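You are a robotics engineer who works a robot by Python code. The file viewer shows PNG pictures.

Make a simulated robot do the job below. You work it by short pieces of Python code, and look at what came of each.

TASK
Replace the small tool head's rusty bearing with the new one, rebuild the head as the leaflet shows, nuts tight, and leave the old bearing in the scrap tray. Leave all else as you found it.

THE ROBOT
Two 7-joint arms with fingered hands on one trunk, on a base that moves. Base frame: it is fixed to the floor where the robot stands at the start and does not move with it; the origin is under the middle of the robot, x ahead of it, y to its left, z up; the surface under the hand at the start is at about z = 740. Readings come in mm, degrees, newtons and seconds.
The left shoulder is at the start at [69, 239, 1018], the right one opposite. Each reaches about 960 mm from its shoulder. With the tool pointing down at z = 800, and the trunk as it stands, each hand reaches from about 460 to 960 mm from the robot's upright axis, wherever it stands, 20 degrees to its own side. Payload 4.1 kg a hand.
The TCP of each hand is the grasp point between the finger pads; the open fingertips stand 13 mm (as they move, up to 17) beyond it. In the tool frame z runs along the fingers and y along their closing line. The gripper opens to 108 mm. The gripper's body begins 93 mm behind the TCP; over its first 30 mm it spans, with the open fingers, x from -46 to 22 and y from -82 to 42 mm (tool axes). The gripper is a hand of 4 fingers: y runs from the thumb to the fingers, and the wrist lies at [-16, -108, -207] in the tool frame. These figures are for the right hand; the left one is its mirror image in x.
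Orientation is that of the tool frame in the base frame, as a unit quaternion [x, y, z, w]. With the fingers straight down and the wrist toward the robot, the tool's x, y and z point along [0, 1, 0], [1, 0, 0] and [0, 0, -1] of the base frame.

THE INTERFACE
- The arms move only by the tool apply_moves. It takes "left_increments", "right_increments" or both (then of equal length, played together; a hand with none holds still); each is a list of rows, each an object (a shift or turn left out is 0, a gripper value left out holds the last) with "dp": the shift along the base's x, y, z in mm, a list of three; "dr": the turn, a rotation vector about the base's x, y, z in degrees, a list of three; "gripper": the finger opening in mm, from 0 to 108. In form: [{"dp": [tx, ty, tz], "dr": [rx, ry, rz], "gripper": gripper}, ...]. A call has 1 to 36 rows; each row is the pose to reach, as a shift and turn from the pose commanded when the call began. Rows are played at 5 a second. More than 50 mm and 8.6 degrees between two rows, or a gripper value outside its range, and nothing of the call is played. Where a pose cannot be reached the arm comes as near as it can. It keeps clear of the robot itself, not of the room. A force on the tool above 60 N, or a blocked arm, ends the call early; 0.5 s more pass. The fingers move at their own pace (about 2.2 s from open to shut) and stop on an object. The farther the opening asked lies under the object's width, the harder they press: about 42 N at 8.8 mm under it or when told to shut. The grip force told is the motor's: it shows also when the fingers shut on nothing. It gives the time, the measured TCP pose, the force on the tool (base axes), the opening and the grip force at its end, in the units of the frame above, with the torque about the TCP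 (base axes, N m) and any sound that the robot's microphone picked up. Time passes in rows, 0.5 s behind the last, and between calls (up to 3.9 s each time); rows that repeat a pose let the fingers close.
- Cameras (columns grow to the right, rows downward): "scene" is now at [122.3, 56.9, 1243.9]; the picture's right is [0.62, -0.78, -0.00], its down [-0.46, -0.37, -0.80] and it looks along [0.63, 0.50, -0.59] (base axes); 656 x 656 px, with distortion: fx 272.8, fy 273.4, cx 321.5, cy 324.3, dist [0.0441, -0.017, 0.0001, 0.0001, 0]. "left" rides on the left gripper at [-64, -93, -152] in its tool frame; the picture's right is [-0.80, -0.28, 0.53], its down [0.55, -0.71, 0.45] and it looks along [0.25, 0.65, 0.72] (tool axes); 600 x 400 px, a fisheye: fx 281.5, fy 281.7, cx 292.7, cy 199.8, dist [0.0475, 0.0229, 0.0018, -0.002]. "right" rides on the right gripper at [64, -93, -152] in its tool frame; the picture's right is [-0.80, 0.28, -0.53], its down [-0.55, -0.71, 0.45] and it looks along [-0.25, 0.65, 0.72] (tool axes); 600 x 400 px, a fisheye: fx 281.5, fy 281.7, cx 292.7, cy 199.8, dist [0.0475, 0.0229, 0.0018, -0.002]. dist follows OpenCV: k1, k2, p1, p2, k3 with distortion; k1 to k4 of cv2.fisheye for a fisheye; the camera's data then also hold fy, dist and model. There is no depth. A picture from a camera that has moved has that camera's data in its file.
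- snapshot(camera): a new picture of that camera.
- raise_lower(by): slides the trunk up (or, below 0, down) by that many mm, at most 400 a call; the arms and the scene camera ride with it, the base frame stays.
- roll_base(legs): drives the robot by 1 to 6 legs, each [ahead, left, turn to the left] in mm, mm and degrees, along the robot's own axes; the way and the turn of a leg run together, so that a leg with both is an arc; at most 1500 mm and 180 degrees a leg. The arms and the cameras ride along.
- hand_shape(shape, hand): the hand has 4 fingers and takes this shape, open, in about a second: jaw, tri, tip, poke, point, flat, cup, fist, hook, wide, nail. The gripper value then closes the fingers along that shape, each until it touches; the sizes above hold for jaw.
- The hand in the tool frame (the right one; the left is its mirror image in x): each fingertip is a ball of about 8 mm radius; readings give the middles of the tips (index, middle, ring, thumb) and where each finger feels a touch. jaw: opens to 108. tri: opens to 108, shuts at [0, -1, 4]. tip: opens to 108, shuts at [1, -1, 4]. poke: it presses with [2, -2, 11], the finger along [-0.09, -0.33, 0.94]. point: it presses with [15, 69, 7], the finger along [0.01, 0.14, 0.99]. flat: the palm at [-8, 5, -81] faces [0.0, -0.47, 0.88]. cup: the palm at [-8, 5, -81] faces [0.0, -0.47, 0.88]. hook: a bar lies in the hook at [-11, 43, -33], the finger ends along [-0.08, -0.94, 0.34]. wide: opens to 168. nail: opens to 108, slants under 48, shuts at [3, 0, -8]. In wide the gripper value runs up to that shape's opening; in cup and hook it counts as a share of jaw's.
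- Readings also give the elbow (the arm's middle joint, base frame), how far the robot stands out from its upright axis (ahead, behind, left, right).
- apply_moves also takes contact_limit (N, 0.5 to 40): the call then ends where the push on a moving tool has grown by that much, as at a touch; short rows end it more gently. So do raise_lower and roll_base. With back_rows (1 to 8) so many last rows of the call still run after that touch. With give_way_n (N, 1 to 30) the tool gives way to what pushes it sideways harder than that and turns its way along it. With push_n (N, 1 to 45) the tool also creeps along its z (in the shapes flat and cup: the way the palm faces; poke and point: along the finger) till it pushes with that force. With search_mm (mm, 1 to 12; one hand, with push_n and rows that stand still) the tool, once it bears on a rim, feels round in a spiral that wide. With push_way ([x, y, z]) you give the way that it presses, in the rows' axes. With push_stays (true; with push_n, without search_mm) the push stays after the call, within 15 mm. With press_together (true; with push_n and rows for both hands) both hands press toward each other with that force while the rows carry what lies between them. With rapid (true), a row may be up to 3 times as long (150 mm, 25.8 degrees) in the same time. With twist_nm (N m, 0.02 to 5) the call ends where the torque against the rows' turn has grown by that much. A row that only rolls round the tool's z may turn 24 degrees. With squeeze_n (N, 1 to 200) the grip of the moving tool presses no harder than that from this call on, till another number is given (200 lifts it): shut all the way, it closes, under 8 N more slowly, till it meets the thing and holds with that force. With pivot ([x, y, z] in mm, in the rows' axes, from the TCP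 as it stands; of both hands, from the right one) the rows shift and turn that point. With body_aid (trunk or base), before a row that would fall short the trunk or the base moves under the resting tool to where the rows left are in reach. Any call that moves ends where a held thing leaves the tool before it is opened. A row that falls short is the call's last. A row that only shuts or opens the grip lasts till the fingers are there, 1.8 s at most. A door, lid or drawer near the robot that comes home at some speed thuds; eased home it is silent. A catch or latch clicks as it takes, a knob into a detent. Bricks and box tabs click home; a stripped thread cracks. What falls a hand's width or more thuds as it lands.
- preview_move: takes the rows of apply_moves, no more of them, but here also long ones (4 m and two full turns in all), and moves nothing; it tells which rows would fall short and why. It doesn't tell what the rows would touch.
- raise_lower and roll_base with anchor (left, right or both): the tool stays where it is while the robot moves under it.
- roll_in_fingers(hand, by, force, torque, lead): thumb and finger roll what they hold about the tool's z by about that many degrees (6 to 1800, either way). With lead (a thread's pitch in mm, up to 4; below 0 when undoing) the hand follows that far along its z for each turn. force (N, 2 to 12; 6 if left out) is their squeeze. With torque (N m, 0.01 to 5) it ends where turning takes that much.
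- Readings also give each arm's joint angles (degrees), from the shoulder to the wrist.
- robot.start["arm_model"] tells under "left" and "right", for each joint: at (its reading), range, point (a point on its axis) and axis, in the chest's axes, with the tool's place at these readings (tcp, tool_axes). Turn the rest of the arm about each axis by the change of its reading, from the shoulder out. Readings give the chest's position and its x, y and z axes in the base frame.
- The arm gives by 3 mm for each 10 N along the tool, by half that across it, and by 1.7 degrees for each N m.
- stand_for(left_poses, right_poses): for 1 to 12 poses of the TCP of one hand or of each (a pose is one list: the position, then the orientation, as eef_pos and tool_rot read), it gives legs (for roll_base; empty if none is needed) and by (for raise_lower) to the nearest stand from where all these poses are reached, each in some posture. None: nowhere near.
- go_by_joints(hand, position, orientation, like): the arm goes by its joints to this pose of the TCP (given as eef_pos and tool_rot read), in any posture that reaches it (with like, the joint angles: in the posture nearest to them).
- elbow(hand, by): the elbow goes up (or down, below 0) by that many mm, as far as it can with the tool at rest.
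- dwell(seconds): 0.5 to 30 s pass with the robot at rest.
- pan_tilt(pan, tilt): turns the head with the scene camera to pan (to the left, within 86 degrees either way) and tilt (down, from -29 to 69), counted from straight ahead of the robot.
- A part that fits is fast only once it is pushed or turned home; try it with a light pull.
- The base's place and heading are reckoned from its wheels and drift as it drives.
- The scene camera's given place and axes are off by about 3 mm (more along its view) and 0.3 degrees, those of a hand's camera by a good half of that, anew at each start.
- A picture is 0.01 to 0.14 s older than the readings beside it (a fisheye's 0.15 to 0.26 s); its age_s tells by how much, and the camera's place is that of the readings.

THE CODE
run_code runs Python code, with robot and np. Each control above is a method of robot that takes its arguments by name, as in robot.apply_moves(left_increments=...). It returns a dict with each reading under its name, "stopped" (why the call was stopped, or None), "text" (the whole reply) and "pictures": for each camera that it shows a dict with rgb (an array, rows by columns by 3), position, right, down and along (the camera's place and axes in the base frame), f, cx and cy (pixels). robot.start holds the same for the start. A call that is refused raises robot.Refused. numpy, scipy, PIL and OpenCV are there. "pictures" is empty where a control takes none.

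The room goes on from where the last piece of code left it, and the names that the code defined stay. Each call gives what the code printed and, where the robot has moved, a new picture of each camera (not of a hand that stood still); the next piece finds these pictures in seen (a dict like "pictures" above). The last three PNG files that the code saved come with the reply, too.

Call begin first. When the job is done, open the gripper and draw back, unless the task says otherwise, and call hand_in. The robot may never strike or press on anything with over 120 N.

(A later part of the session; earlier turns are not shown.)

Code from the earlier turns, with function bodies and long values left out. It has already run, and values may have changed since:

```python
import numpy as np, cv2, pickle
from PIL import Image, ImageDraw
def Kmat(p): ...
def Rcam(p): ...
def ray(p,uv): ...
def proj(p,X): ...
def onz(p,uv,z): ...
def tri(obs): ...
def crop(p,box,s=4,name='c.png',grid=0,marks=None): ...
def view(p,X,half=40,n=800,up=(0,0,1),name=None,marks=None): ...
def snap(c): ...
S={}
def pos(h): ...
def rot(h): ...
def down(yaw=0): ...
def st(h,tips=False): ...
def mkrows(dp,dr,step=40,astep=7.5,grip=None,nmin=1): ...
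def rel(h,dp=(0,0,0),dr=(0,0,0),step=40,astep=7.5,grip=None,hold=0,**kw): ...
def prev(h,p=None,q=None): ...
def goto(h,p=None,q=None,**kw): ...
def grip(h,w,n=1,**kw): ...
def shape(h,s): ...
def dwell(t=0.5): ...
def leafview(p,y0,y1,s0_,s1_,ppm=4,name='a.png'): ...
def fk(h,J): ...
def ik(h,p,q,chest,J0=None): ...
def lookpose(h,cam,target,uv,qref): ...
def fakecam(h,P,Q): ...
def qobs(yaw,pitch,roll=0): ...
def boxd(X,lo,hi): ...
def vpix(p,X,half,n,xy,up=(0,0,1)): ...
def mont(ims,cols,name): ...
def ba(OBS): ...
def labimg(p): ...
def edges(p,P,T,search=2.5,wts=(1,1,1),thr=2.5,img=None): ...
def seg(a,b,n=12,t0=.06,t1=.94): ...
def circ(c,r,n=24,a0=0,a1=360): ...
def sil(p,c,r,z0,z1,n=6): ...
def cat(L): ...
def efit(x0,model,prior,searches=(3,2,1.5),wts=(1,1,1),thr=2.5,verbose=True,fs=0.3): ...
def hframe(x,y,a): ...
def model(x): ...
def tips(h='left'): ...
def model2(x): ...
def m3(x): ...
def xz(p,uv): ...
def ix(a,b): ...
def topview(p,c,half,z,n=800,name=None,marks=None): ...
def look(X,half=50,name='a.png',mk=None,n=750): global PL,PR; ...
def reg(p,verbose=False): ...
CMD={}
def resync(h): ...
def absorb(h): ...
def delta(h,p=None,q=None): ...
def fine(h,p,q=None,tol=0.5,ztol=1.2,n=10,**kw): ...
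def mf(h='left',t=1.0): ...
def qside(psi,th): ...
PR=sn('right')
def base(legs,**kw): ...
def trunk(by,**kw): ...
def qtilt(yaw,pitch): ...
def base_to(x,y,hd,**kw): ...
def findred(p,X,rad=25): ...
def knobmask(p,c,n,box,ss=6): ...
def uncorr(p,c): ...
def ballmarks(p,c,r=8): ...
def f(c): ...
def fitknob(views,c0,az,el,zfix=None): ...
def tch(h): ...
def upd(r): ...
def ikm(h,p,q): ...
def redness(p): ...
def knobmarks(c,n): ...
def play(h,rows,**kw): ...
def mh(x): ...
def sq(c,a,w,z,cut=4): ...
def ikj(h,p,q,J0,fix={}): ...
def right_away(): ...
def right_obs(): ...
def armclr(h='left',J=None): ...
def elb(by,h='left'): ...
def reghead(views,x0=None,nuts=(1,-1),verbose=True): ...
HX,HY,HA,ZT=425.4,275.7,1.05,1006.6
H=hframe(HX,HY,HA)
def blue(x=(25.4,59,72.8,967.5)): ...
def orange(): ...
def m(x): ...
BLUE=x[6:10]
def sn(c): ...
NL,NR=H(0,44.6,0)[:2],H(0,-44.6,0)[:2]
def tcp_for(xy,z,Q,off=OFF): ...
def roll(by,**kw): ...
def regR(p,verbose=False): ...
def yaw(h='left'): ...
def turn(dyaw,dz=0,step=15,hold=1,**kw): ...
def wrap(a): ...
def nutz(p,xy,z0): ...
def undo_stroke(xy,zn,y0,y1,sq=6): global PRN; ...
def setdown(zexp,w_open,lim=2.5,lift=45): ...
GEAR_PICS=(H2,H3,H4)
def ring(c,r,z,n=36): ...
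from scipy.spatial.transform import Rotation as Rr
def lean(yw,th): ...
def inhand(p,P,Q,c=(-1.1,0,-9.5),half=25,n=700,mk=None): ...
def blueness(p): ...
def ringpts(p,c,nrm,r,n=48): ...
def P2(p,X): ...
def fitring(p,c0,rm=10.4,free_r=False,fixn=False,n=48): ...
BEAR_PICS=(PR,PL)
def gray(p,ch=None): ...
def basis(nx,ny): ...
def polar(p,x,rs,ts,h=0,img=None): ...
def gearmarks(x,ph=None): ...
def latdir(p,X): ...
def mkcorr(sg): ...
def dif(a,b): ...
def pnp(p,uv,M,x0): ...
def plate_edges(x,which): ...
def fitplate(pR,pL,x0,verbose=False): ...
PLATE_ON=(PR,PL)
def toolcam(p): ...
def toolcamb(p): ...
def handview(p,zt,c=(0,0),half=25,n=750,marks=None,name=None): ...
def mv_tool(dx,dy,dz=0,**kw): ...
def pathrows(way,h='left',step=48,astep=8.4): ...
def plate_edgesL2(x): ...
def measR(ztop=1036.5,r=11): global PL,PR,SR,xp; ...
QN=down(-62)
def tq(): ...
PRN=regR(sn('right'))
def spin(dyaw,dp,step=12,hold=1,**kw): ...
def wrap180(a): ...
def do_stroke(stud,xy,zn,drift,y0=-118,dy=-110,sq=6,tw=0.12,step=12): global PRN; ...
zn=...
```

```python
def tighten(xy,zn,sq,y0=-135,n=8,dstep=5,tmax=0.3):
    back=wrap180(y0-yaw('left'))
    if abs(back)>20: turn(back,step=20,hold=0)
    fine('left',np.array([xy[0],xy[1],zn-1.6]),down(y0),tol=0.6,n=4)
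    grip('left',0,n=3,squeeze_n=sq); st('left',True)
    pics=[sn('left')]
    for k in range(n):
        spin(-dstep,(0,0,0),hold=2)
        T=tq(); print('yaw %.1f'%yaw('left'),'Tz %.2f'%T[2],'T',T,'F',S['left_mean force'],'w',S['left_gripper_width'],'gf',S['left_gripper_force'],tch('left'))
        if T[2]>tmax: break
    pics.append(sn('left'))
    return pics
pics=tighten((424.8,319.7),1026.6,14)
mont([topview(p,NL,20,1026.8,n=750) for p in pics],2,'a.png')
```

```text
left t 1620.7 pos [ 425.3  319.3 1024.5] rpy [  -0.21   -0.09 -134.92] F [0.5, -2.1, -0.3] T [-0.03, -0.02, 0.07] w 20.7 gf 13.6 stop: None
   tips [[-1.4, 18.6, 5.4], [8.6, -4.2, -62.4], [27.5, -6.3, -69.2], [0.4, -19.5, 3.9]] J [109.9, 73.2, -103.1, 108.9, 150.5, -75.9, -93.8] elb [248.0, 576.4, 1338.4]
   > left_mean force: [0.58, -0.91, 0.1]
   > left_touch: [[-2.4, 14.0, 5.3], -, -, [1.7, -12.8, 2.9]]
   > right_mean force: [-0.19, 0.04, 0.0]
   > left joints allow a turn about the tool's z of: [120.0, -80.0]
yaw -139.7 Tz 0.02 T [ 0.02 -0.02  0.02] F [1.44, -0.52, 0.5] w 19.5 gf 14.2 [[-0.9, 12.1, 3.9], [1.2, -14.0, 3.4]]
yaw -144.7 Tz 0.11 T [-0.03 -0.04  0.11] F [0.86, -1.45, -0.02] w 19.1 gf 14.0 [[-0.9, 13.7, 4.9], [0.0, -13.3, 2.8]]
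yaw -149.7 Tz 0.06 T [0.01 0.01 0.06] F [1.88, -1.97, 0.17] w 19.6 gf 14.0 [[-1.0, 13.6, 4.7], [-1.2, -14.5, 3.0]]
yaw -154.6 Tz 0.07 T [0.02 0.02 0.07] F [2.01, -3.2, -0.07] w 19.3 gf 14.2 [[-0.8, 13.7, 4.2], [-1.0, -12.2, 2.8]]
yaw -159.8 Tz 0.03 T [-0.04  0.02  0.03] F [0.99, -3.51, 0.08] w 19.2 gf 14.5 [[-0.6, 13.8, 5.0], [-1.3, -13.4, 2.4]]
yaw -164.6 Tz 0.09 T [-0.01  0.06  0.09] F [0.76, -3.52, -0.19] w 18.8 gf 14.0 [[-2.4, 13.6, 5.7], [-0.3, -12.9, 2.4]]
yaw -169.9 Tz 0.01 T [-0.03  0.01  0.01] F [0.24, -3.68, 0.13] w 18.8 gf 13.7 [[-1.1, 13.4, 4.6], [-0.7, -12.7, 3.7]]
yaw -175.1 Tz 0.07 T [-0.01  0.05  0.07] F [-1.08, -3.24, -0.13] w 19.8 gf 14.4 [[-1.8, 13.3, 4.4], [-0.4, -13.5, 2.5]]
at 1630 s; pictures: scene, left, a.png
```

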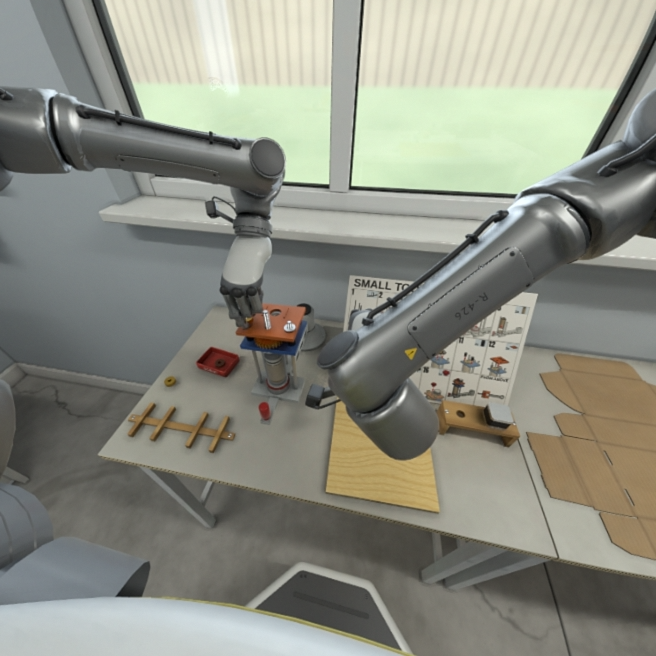

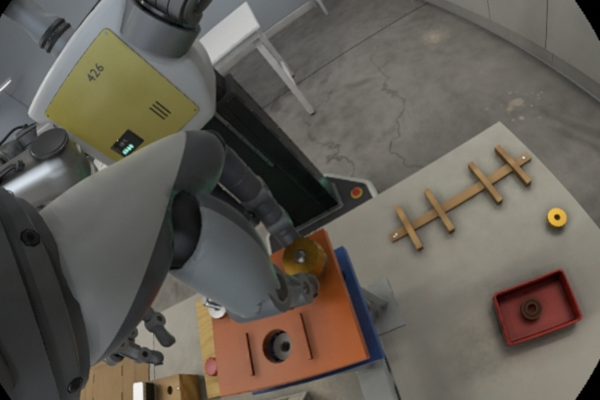

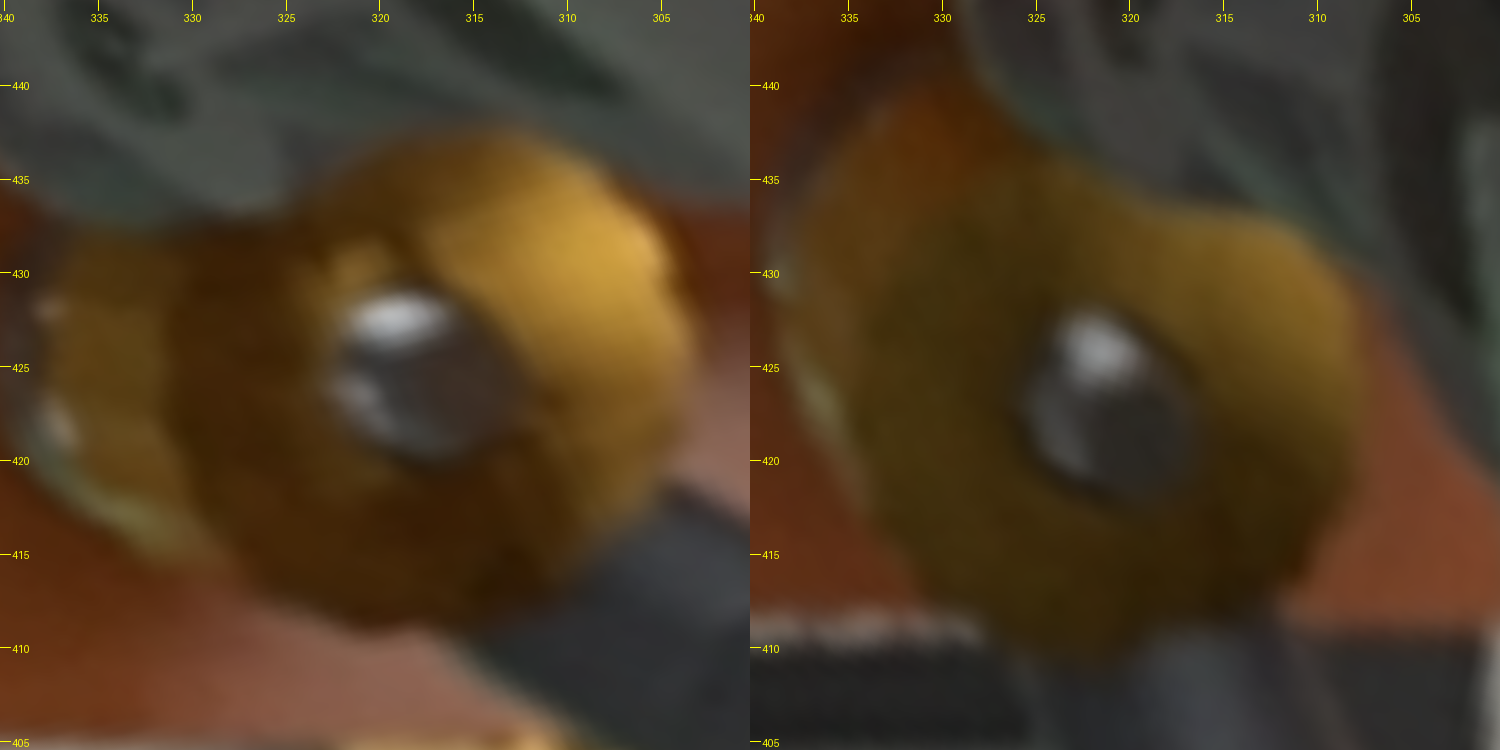

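```python
print('shift now',regR(sn('right'))['shift'],'before',regR(PLATE_ON[0])['shift'],regR(GEAR_PICS[2])['shift'],regR(BEAR_PICS[0])['shift'])
spin(-25,(0,0,0),hold=2); print(yaw('left'),tq(),S['left_mean force'])
seq=[]
for k in range(6):
    seq.append((yaw('left'),sn('left')))
    if k<5:
        spin(-4,(0,0,0),hold=3); print('%.1f'%yaw('left'),tq(),S['left_mean force'],tch('left'))
mont([handview(p,-2,half=22,n=500) for y,p in seq],3,'a.png')
```

```text
shift now [ 0.28 -0.83 -1.26] before [-0.57 -0.77 -1.58] [ 0.35  0.09 -0.14] [ 0.49 -1.29 -0.96]
160.30311723651178 [-0.04  0.04  0.14] [-4.47, -2.81, -0.12]
156.2 [-0.01  0.01  0.15] [-4.42, -3.67, -0.1] [[-2.8, 14.2, 4.8], [-0.5, -11.7, 2.7]]
152.5 [0.02 0.09 0.16] [-5.59, -2.42, -0.02] [[-3.2, 14.5, 3.9], [0.1, -10.9, 3.4]]
148.1 [-0.02  0.01  0.07] [-7.4, -2.17, 0.16] [[-1.4, 13.9, 4.4], [-2.3, -10.7, 3.4]]
144.4 [0.01 0.08 0.08] [-9.23, -1.97, -0.19] [[-2.8, 14.3, 4.1], [-4.0, -10.1, 2.0]]
140.4 [0.   0.06 0.13] [-11.28, -1.89, 0.36] [[-3.2, 14.1, 3.8], [-3.1, -9.9, 2.5]]
at 1638 s; pictures: scene, left, a.png
```

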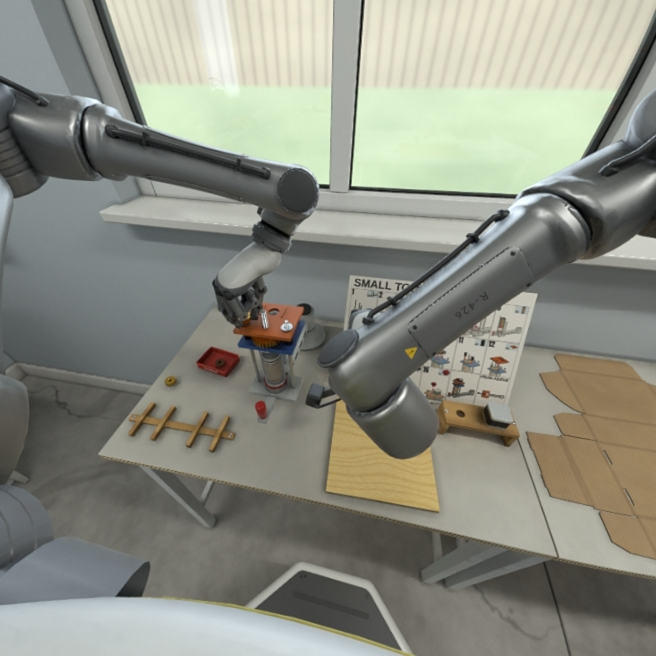

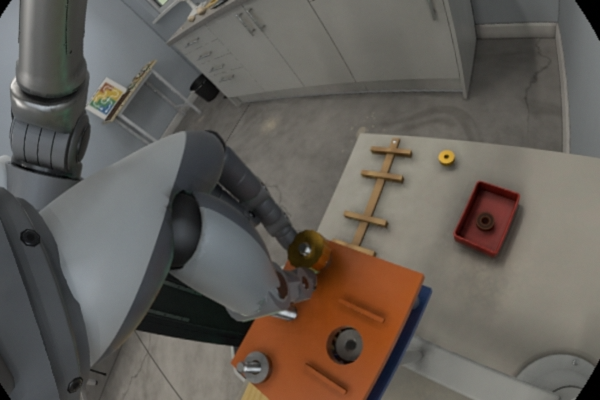

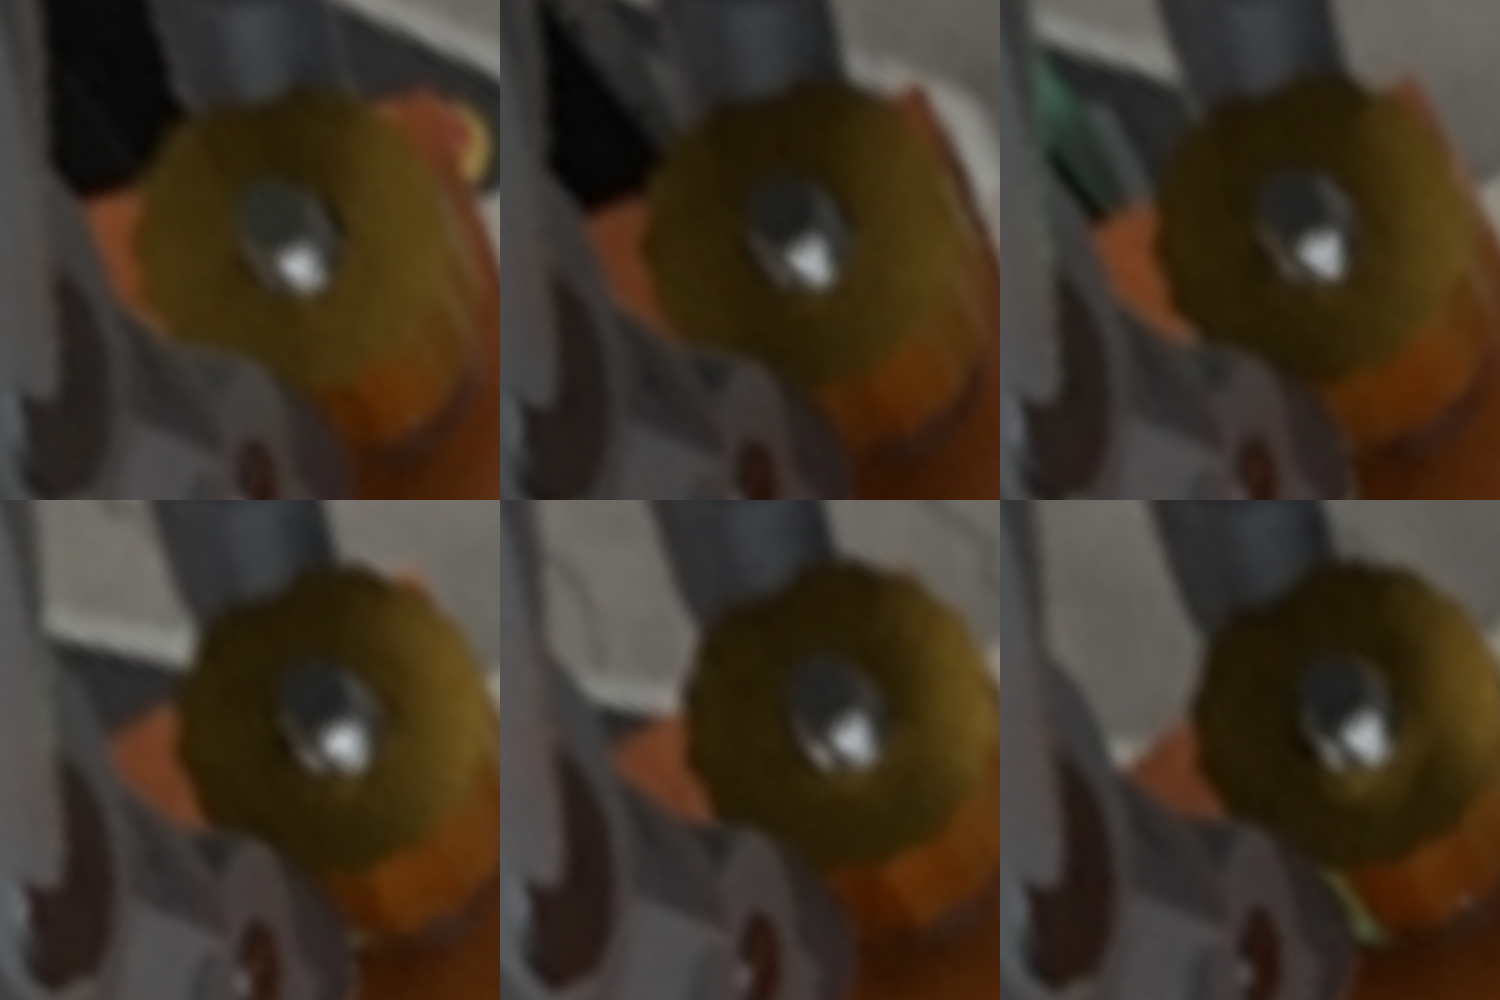

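```python
grip('left',40,n=3); st('left',True); dwell(1.0)
look(np.array([HX+10,HY,1000.]),half=75)
print(regR(PR,True)['shift'])
print('plate',fitplate(PR,None,[HX+3,HY+1,1005.6,1,0,0],True))
a=view(PLATE_ON[0],np.array([HX+10,HY,990.]),half=90,n=750); b=view(PR,np.array([HX+10,HY,990.]),half=90,n=750)
mont([a,b],2,'b.png')
```

```text
left t 1640.2 pos [ 420.8  319.7 1025. ] rpy [  0.12  -0.56 140.31] F [0.0, -0.5, -0.4] T [0.05, 0.03, 0.01] w 38.2 gf 0.0 stop: None
   tips [[0.0, 28.5, 4.7], [8.9, -3.8, -51.5], [26.9, -7.2, -60.6], [1.9, -27.6, 2.1]] J [106.9, 59.8, -93.6, 116.1, 130.0, -106.7, -146.3] elb [309.0, 510.7, 1331.9]
   > left_mean force: [-2.01, -0.58, -0.17]
   > right_mean force: [-0.01, -0.21, -0.1]
   > left joints allow a turn about the tool's z of: [40.0, -160.0]
n/med res [(13, 0.16)]
[-0.76 -0.76 -1.43]
n/med res [(33, 0.13)]
plate (array([ 428.16,  277.36, 1006.04,   -0.04,   -1.91,    0.95]), array([1.9 , 1.46, 0.95, 1.14, 0.54, 0.89]))
at 1641 s; pictures: scene, left, a.png, b.png
```

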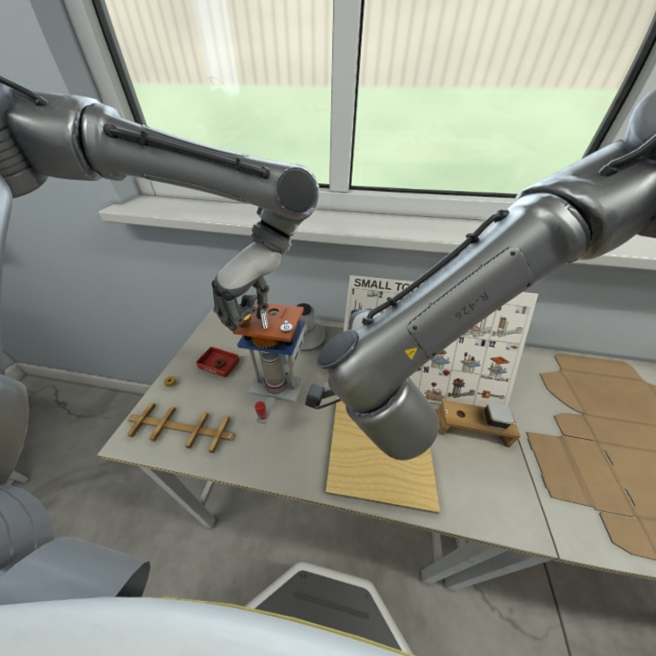

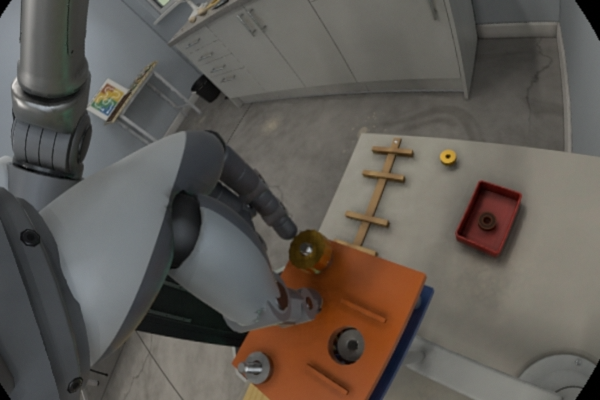

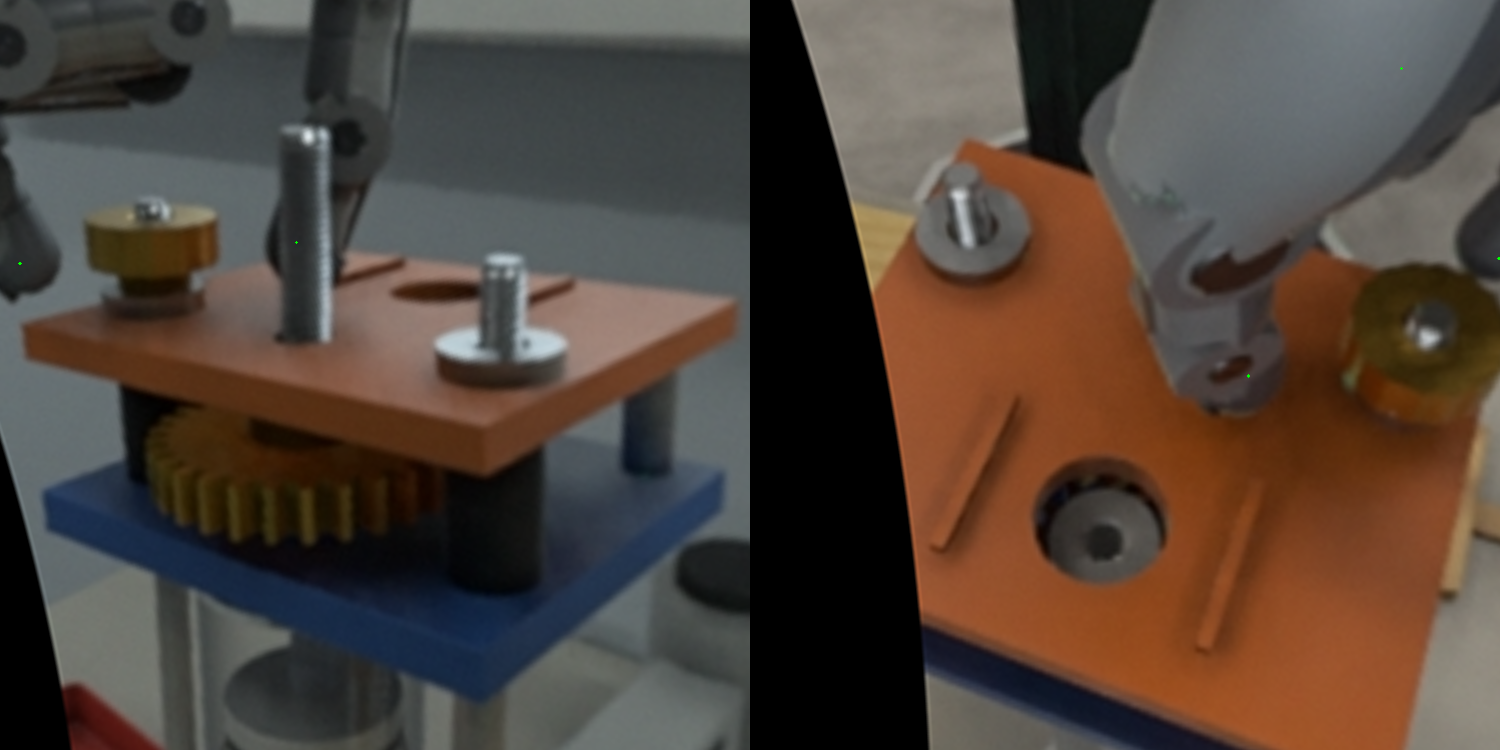

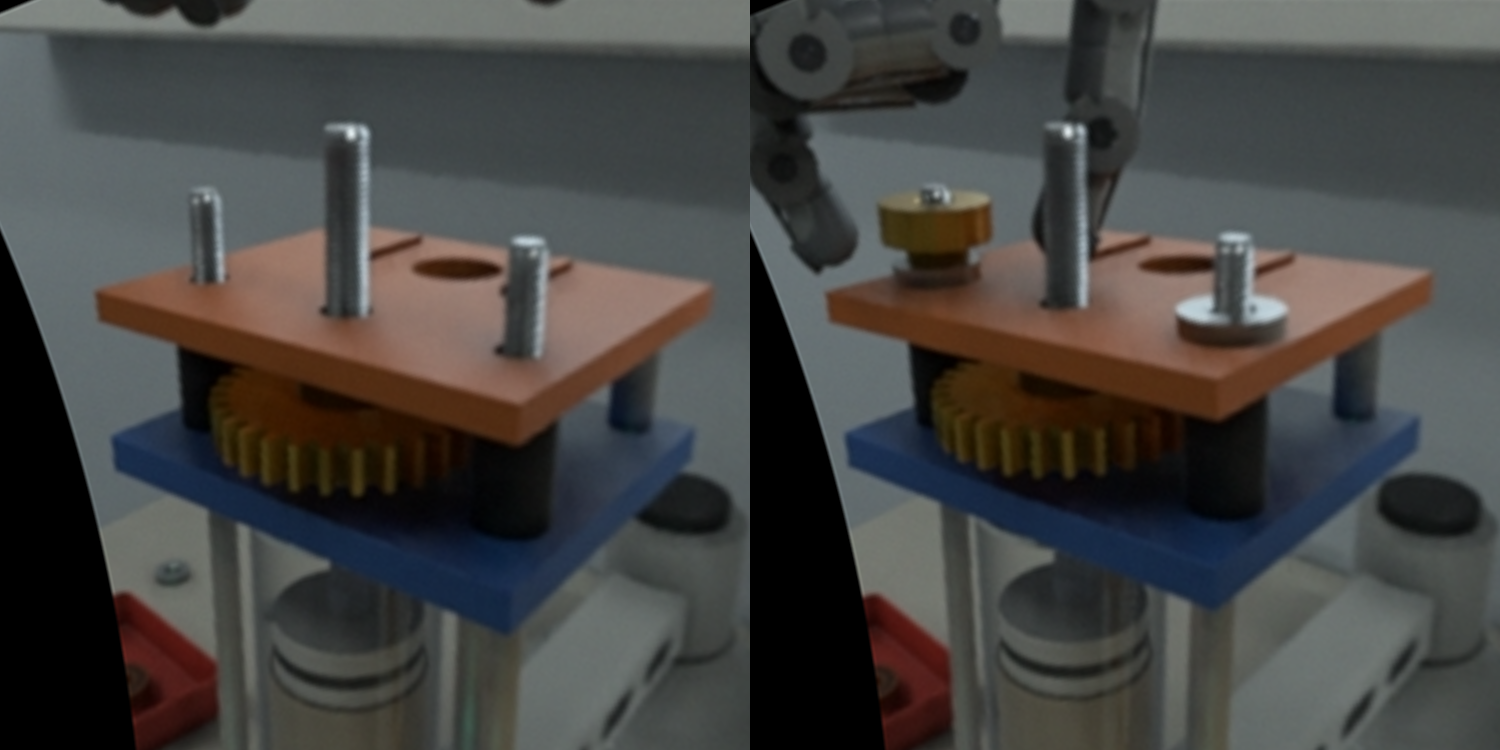

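```python
cs=[(-3.5,-0.2),(-4.7,0.5),(-5.7,1.1),(-6.9,2.1),(-7.7,2.6),(-8.6,2.9)]
ims=[]
for (y,p),c in zip(seq,cs):
    im=handview(p,-2,c=c,half=17,n=500)
    # turn into the world frame
    im=im.rotate(float(wrap180(y-140.4)),resample=Image.BICUBIC)
    a=np.array(im).astype(float); a=np.clip((a/255)**0.6*300,0,255).astype(np.uint8); ims.append(Image.fromarray(a))
mont(ims,3,'a.png')
def blue_edges(x):
    R_=Rr.from_euler('z',x[3],degrees=True); c=np.array(x[:3]); W=lambda u,v,z: c+R_.apply([u,v,z])
    u0,u1,v1=-25.4,72.5,59.
    L=[seg(W(u0,v1,0),W(u0,-v1,0),14),seg(W(u0,v1,-8),W(u0,-v1,-8),14),seg(W(u0,-v1,0),W(u1,-v1,0),12),seg(W(u0,-v1,-8),W(u1,-v1,-8),12)]
    for (u,v) in ((u0,v1),(u0,-v1),(u1,-v1)): L.append(seg(W(u,v,-8),W(u,v,0),5,0.25,0.75))
    return cat(L)
PIV=np.array([673.,278.])
def swing(dth,dz=0,dd=(0,0)):
    c=PIV+Rr.from_euler('z',dth,degrees=True).apply([HX0-PIV[0],HY0-PIV[1],0])[:2]
    return np.array([c[0]+dd[0],c[1]+dd[1],967.3+dz,HA0+dth])
HX0,HY0,HA0=HX,HY,HA
for nm,p in (('before',PLATE_ON[0]),('before2',BEAR_PICS[0]),('now',PR)):
    labimg(p)
    best=None
    for th0 in ((0,) if nm!='now' else (-1.5,-2.2,-3)):
        x,sd=efit([th0,0,0,0],lambda x:[(p,*blue_edges(swing(x[0],x[1],x[2:4])))],(2,1,0.7,0.7),searches=(5,3,1.5),verbose=True); print(nm,x,swing(x[0],x[1],x[2:4]))
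```

```text
n/med res [(40, 0.24)]
before [-0.37  0.85  1.54 -0.4 ] [426.93 276.89 968.15   0.68]
n/med res [(52, 0.44)]
before2 [-0.47 -0.51  1.09  0.03] [426.48 277.78 966.79   0.58]
n/med res [(33, 0.36)]
now [-1.2   1.22 -0.08 -0.23] [425.33 280.63 968.52  -0.15]
n/med res [(33, 0.13)]
now [-2.3   2.58  0.95 -0.01] [426.46 285.63 969.88  -1.25]
n/med res [(25, 0.35)]
now [-3.07 -0.43  0.   -0.31] [425.64 288.65 966.87  -2.02]
at 1641 s; pictures: a.png
```

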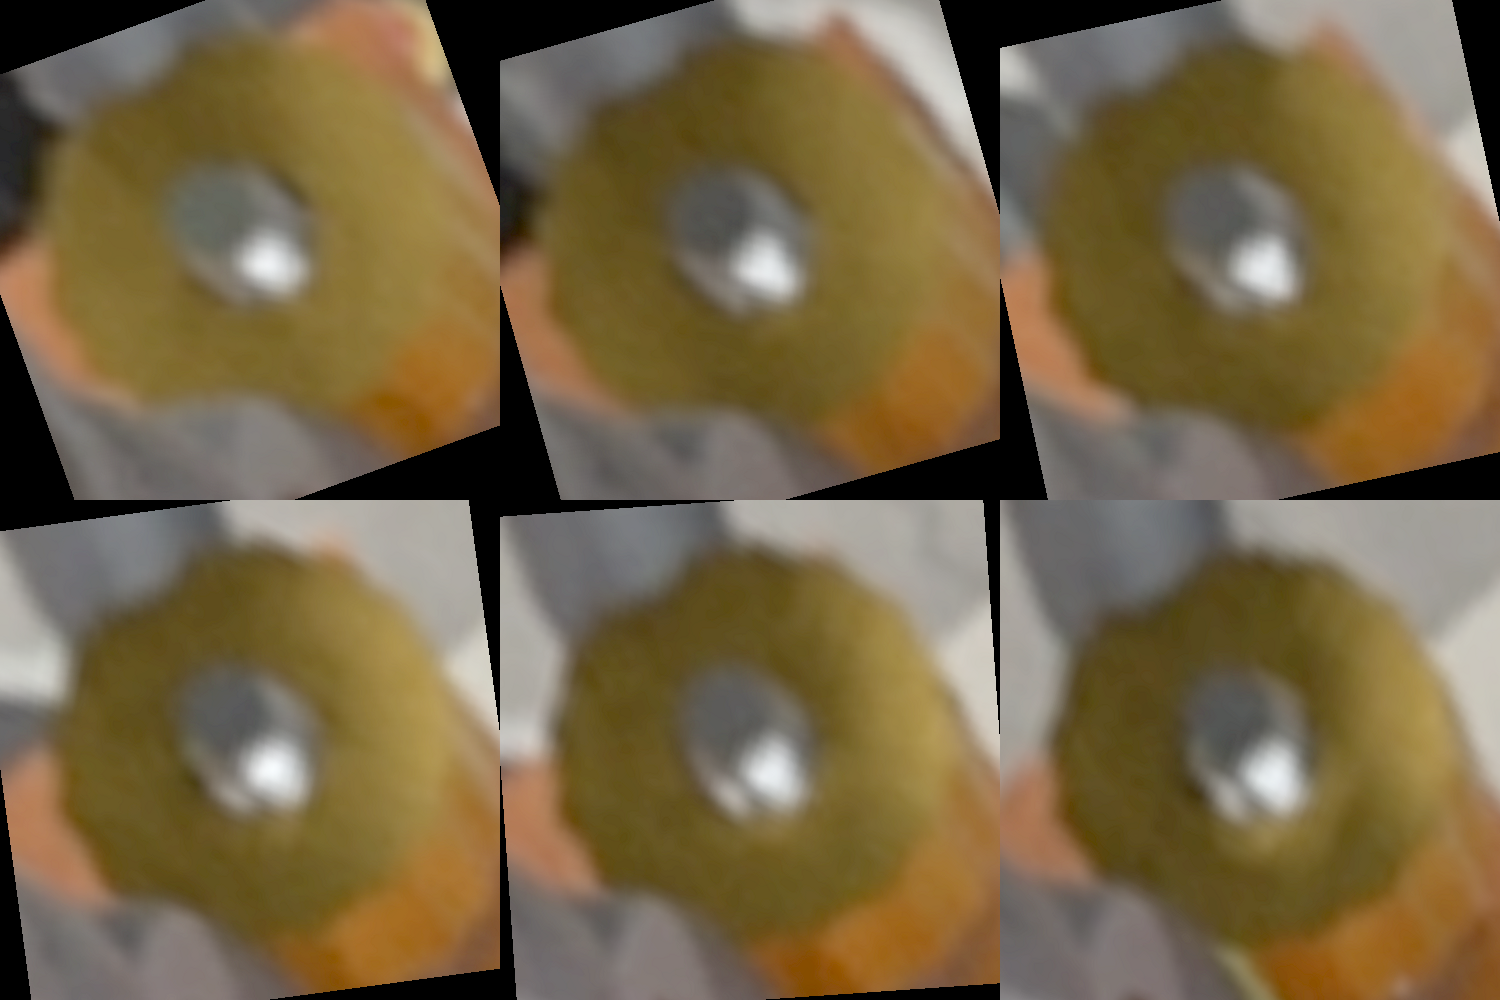

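```python
rel('left',(0,0,45),step=12)
goto('left',np.array([426,232,1080.]),down(-190)); dwell(0.5); st('left')
PL=sn('left'); PR=sn('right'); labimg(PL); labimg(PR)
print(BLUE)
for y0,a0 in ((284,-1.0),(287,-1.8)):
    print(efit([HX,y0,1007,a0],lambda x:[(PL,*plate_edgesL2(x))],(3,3,3,1),searches=(7,4,1.5)))
topview(PL,(450,285),80,1007,n=900,name='a.png',marks=[np.array([*NL,1007]),np.array([*NR,1007]),np.array([HX,HY,1007])])
```

```text
left t 1644.4 pos [ 427.1  229.8 1079.4] rpy [  0.07   0.09 170.18] F [-0.1, 1.3, 0.6] T [0.02, 0.01, 0.04] w 38.2 gf 0.0 stop: None
   > left_mean force: [0.38, -0.05, 0.11]
   > right_mean force: [-0.1, 0.13, -0.42]
[ 25.46  59.2   72.19 967.34]
n/med res [(65, 0.28)]
(array([ 423.02,  284.36, 1006.83,   -1.3 ]), array([0.12, 0.17, 0.32, 0.19]))
n/med res [(65, 0.26)]
(array([ 423.02,  284.4 , 1006.73,   -1.36]), array([0.12, 0.17, 0.34, 0.19]))
at 1644 s; pictures: scene, left, a.png
```

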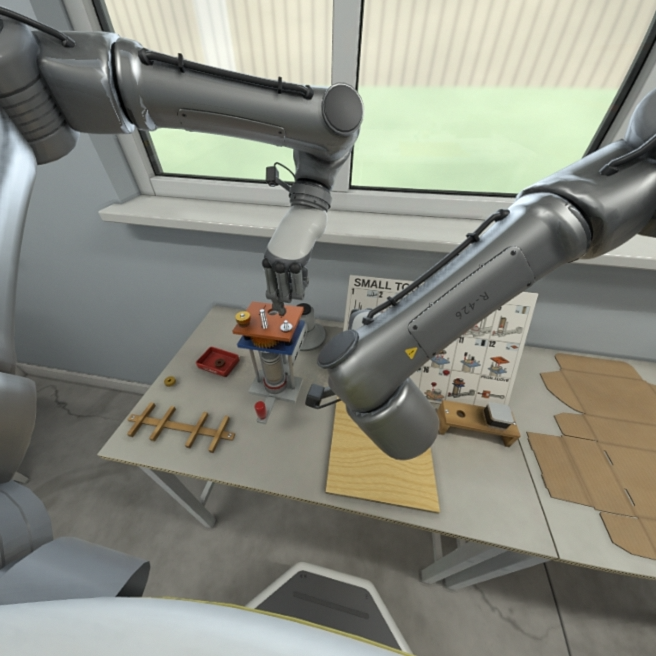

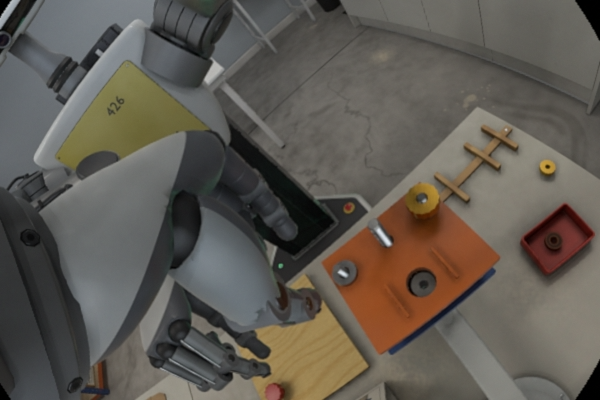

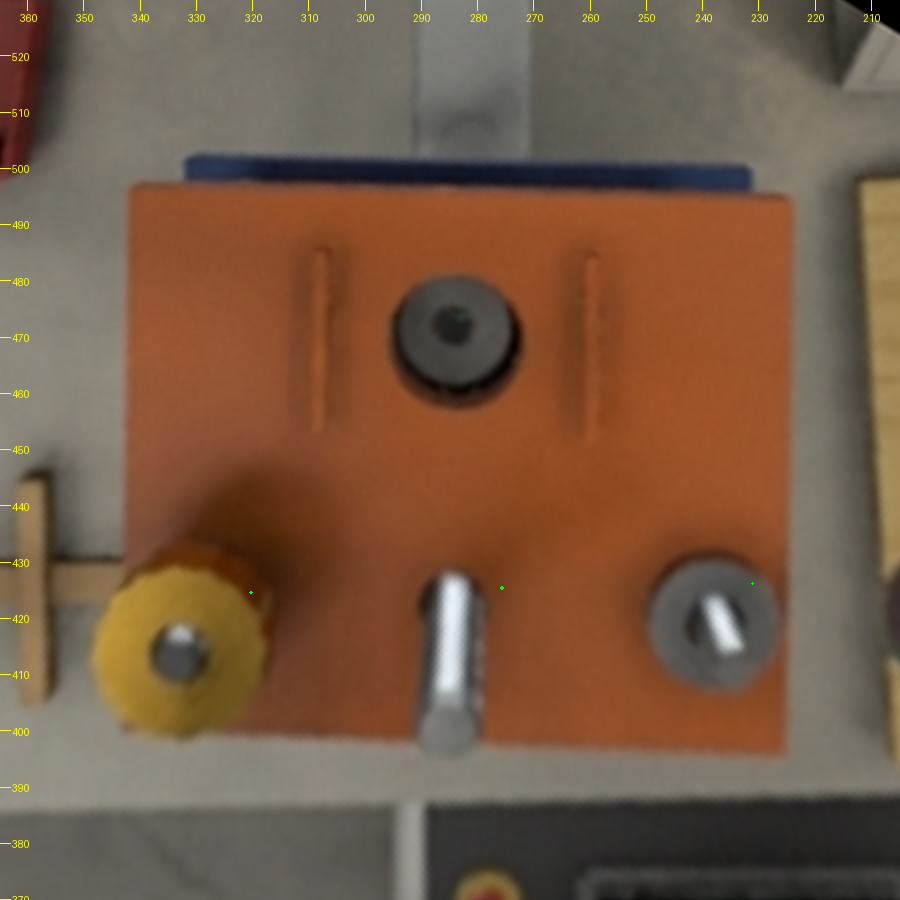

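```python
def set_head(dth):
    global HX,HY,HA,NL,NR,DTH
    s=swing(dth); HX,HY=float(s[0]),float(s[1]); HA=float(s[3]); DTH=dth
    NL=np.array(H(0,44.6,0))[:2]; NR=np.array(H(0,-44.6,0))[:2]
for th in (-1.6,-2.0,-2.4):
    set_head(th); print(th,HX,HY,HA,NL,NR,regR(PR,True)['shift'])
set_head(-2.0)
goto('left',np.array([440,430,1085.]),down(-130))
grip('left',42,n=1)
goto('left',np.array([421,590,930.]),down(-80))
goto('left',np.array([420.5,590,790.]),QN)
goto('left',np.array([420.5,590,770.]),QN,step=10); dwell(0.5); st('left',True)
W1=sn('left')
handview(W1,pos('left')[2]-755.5,half=30,marks=ring((0.4,-0.8),14,0)+[(0.4,-0.8)],name='a.png')
```

```text
n/med res [(13, 0.41)]
-1.6 425.432315746944 282.6142944833628 -0.55 [424.58 320.29] [426.22 231.11] [-1.03 -0.02 -1.28]
n/med res [(13, 0.41)]
-2.0 425.4705623876561 284.3425164813953 -0.95 [424.58 320.29] [426.22 231.11] [-1.03 -0.02 -1.28]
n/med res [(13, 0.41)]
-2.4 425.5208732639455 286.07042935412244 -1.3499999999999999 [424.58 320.29] [426.22 231.11] [-1.03 -0.02 -1.28]
left t 1652.1 pos [420.  589.1 767.9] rpy [ -0.17  -0.19 -61.98] F [0.4, -1.3, 0.0] T [0.04, 0.0, -0.03] w 39.6 gf 0.0 stop: None
   tips [[-0.1, 29.1, 5.4], [8.9, -3.8, -51.5], [26.9, -7.2, -60.6], [2.5, -29.0, 2.8]] J [67.3, 91.6, -102.0, 96.2, 149.3, -35.3, -86.0] elb [141.4, 677.5, 1222.7]
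   > left_mean force: [-0.24, -0.03, 0.05]
   > right_mean force: [-0.33, -0.37, 0.15]
at 1652 s; pictures: scene, left, a.png
```

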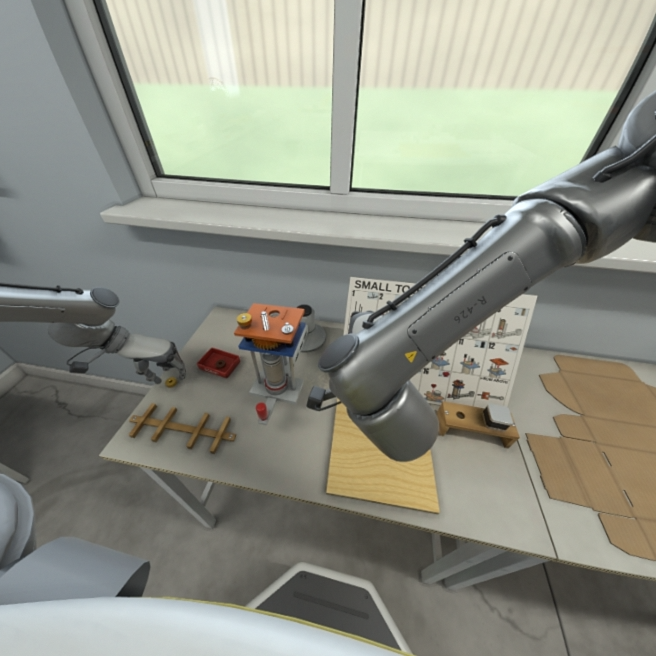

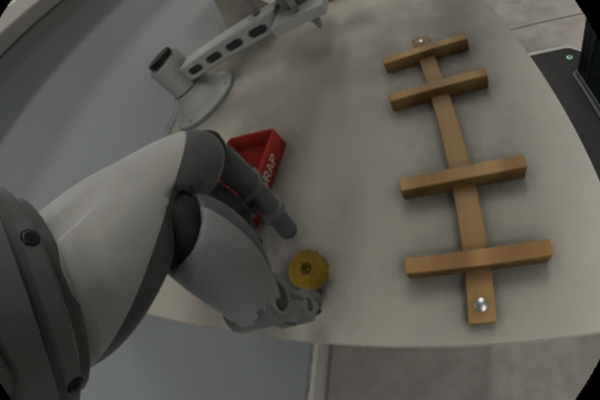

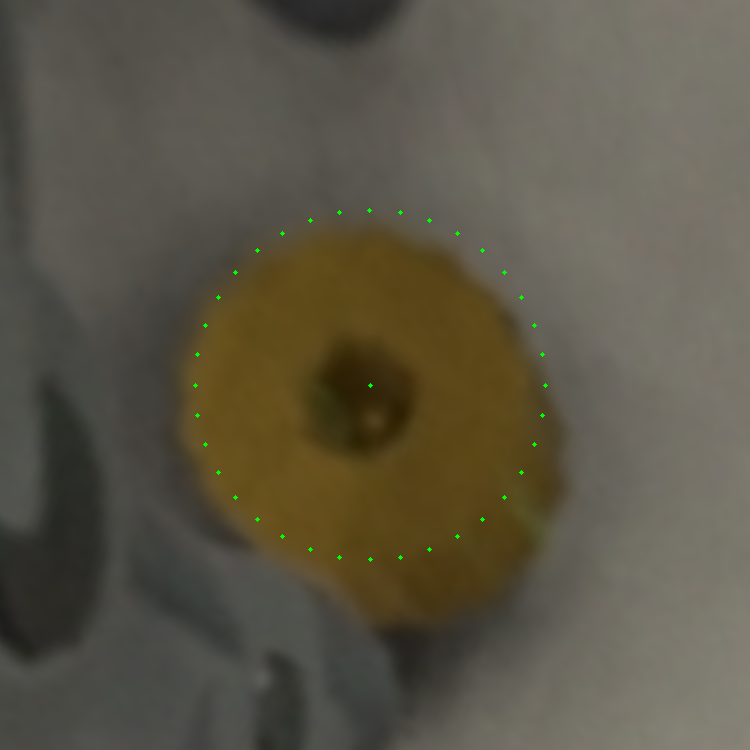

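```python
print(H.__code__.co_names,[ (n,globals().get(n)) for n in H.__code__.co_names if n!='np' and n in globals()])
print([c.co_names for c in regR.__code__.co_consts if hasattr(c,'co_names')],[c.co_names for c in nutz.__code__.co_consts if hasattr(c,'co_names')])
mv_tool(0.8,-0.9,-8,step=6)
goto('left',np.array([*CMD['left'][0][:2],754.8]),QN,contact_limit=3,step=6); dwell(0.5); st('left',True)
W2=sn('left')
handview(W2,pos('left')[2]-755.5,half=30,marks=ring((0.4,-0.8),14,0)+[(0.4,-0.8)],name='a.png')
```

```text
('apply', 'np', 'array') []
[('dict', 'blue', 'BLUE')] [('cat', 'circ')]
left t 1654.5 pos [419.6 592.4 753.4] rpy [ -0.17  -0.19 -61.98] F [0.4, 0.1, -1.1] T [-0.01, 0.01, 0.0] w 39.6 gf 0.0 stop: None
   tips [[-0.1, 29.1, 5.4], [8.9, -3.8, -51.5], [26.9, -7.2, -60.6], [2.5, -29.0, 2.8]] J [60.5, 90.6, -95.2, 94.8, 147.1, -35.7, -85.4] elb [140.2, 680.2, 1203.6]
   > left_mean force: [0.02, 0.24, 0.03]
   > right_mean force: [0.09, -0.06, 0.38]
at 1654 s; pictures: scene, left, a.png
```

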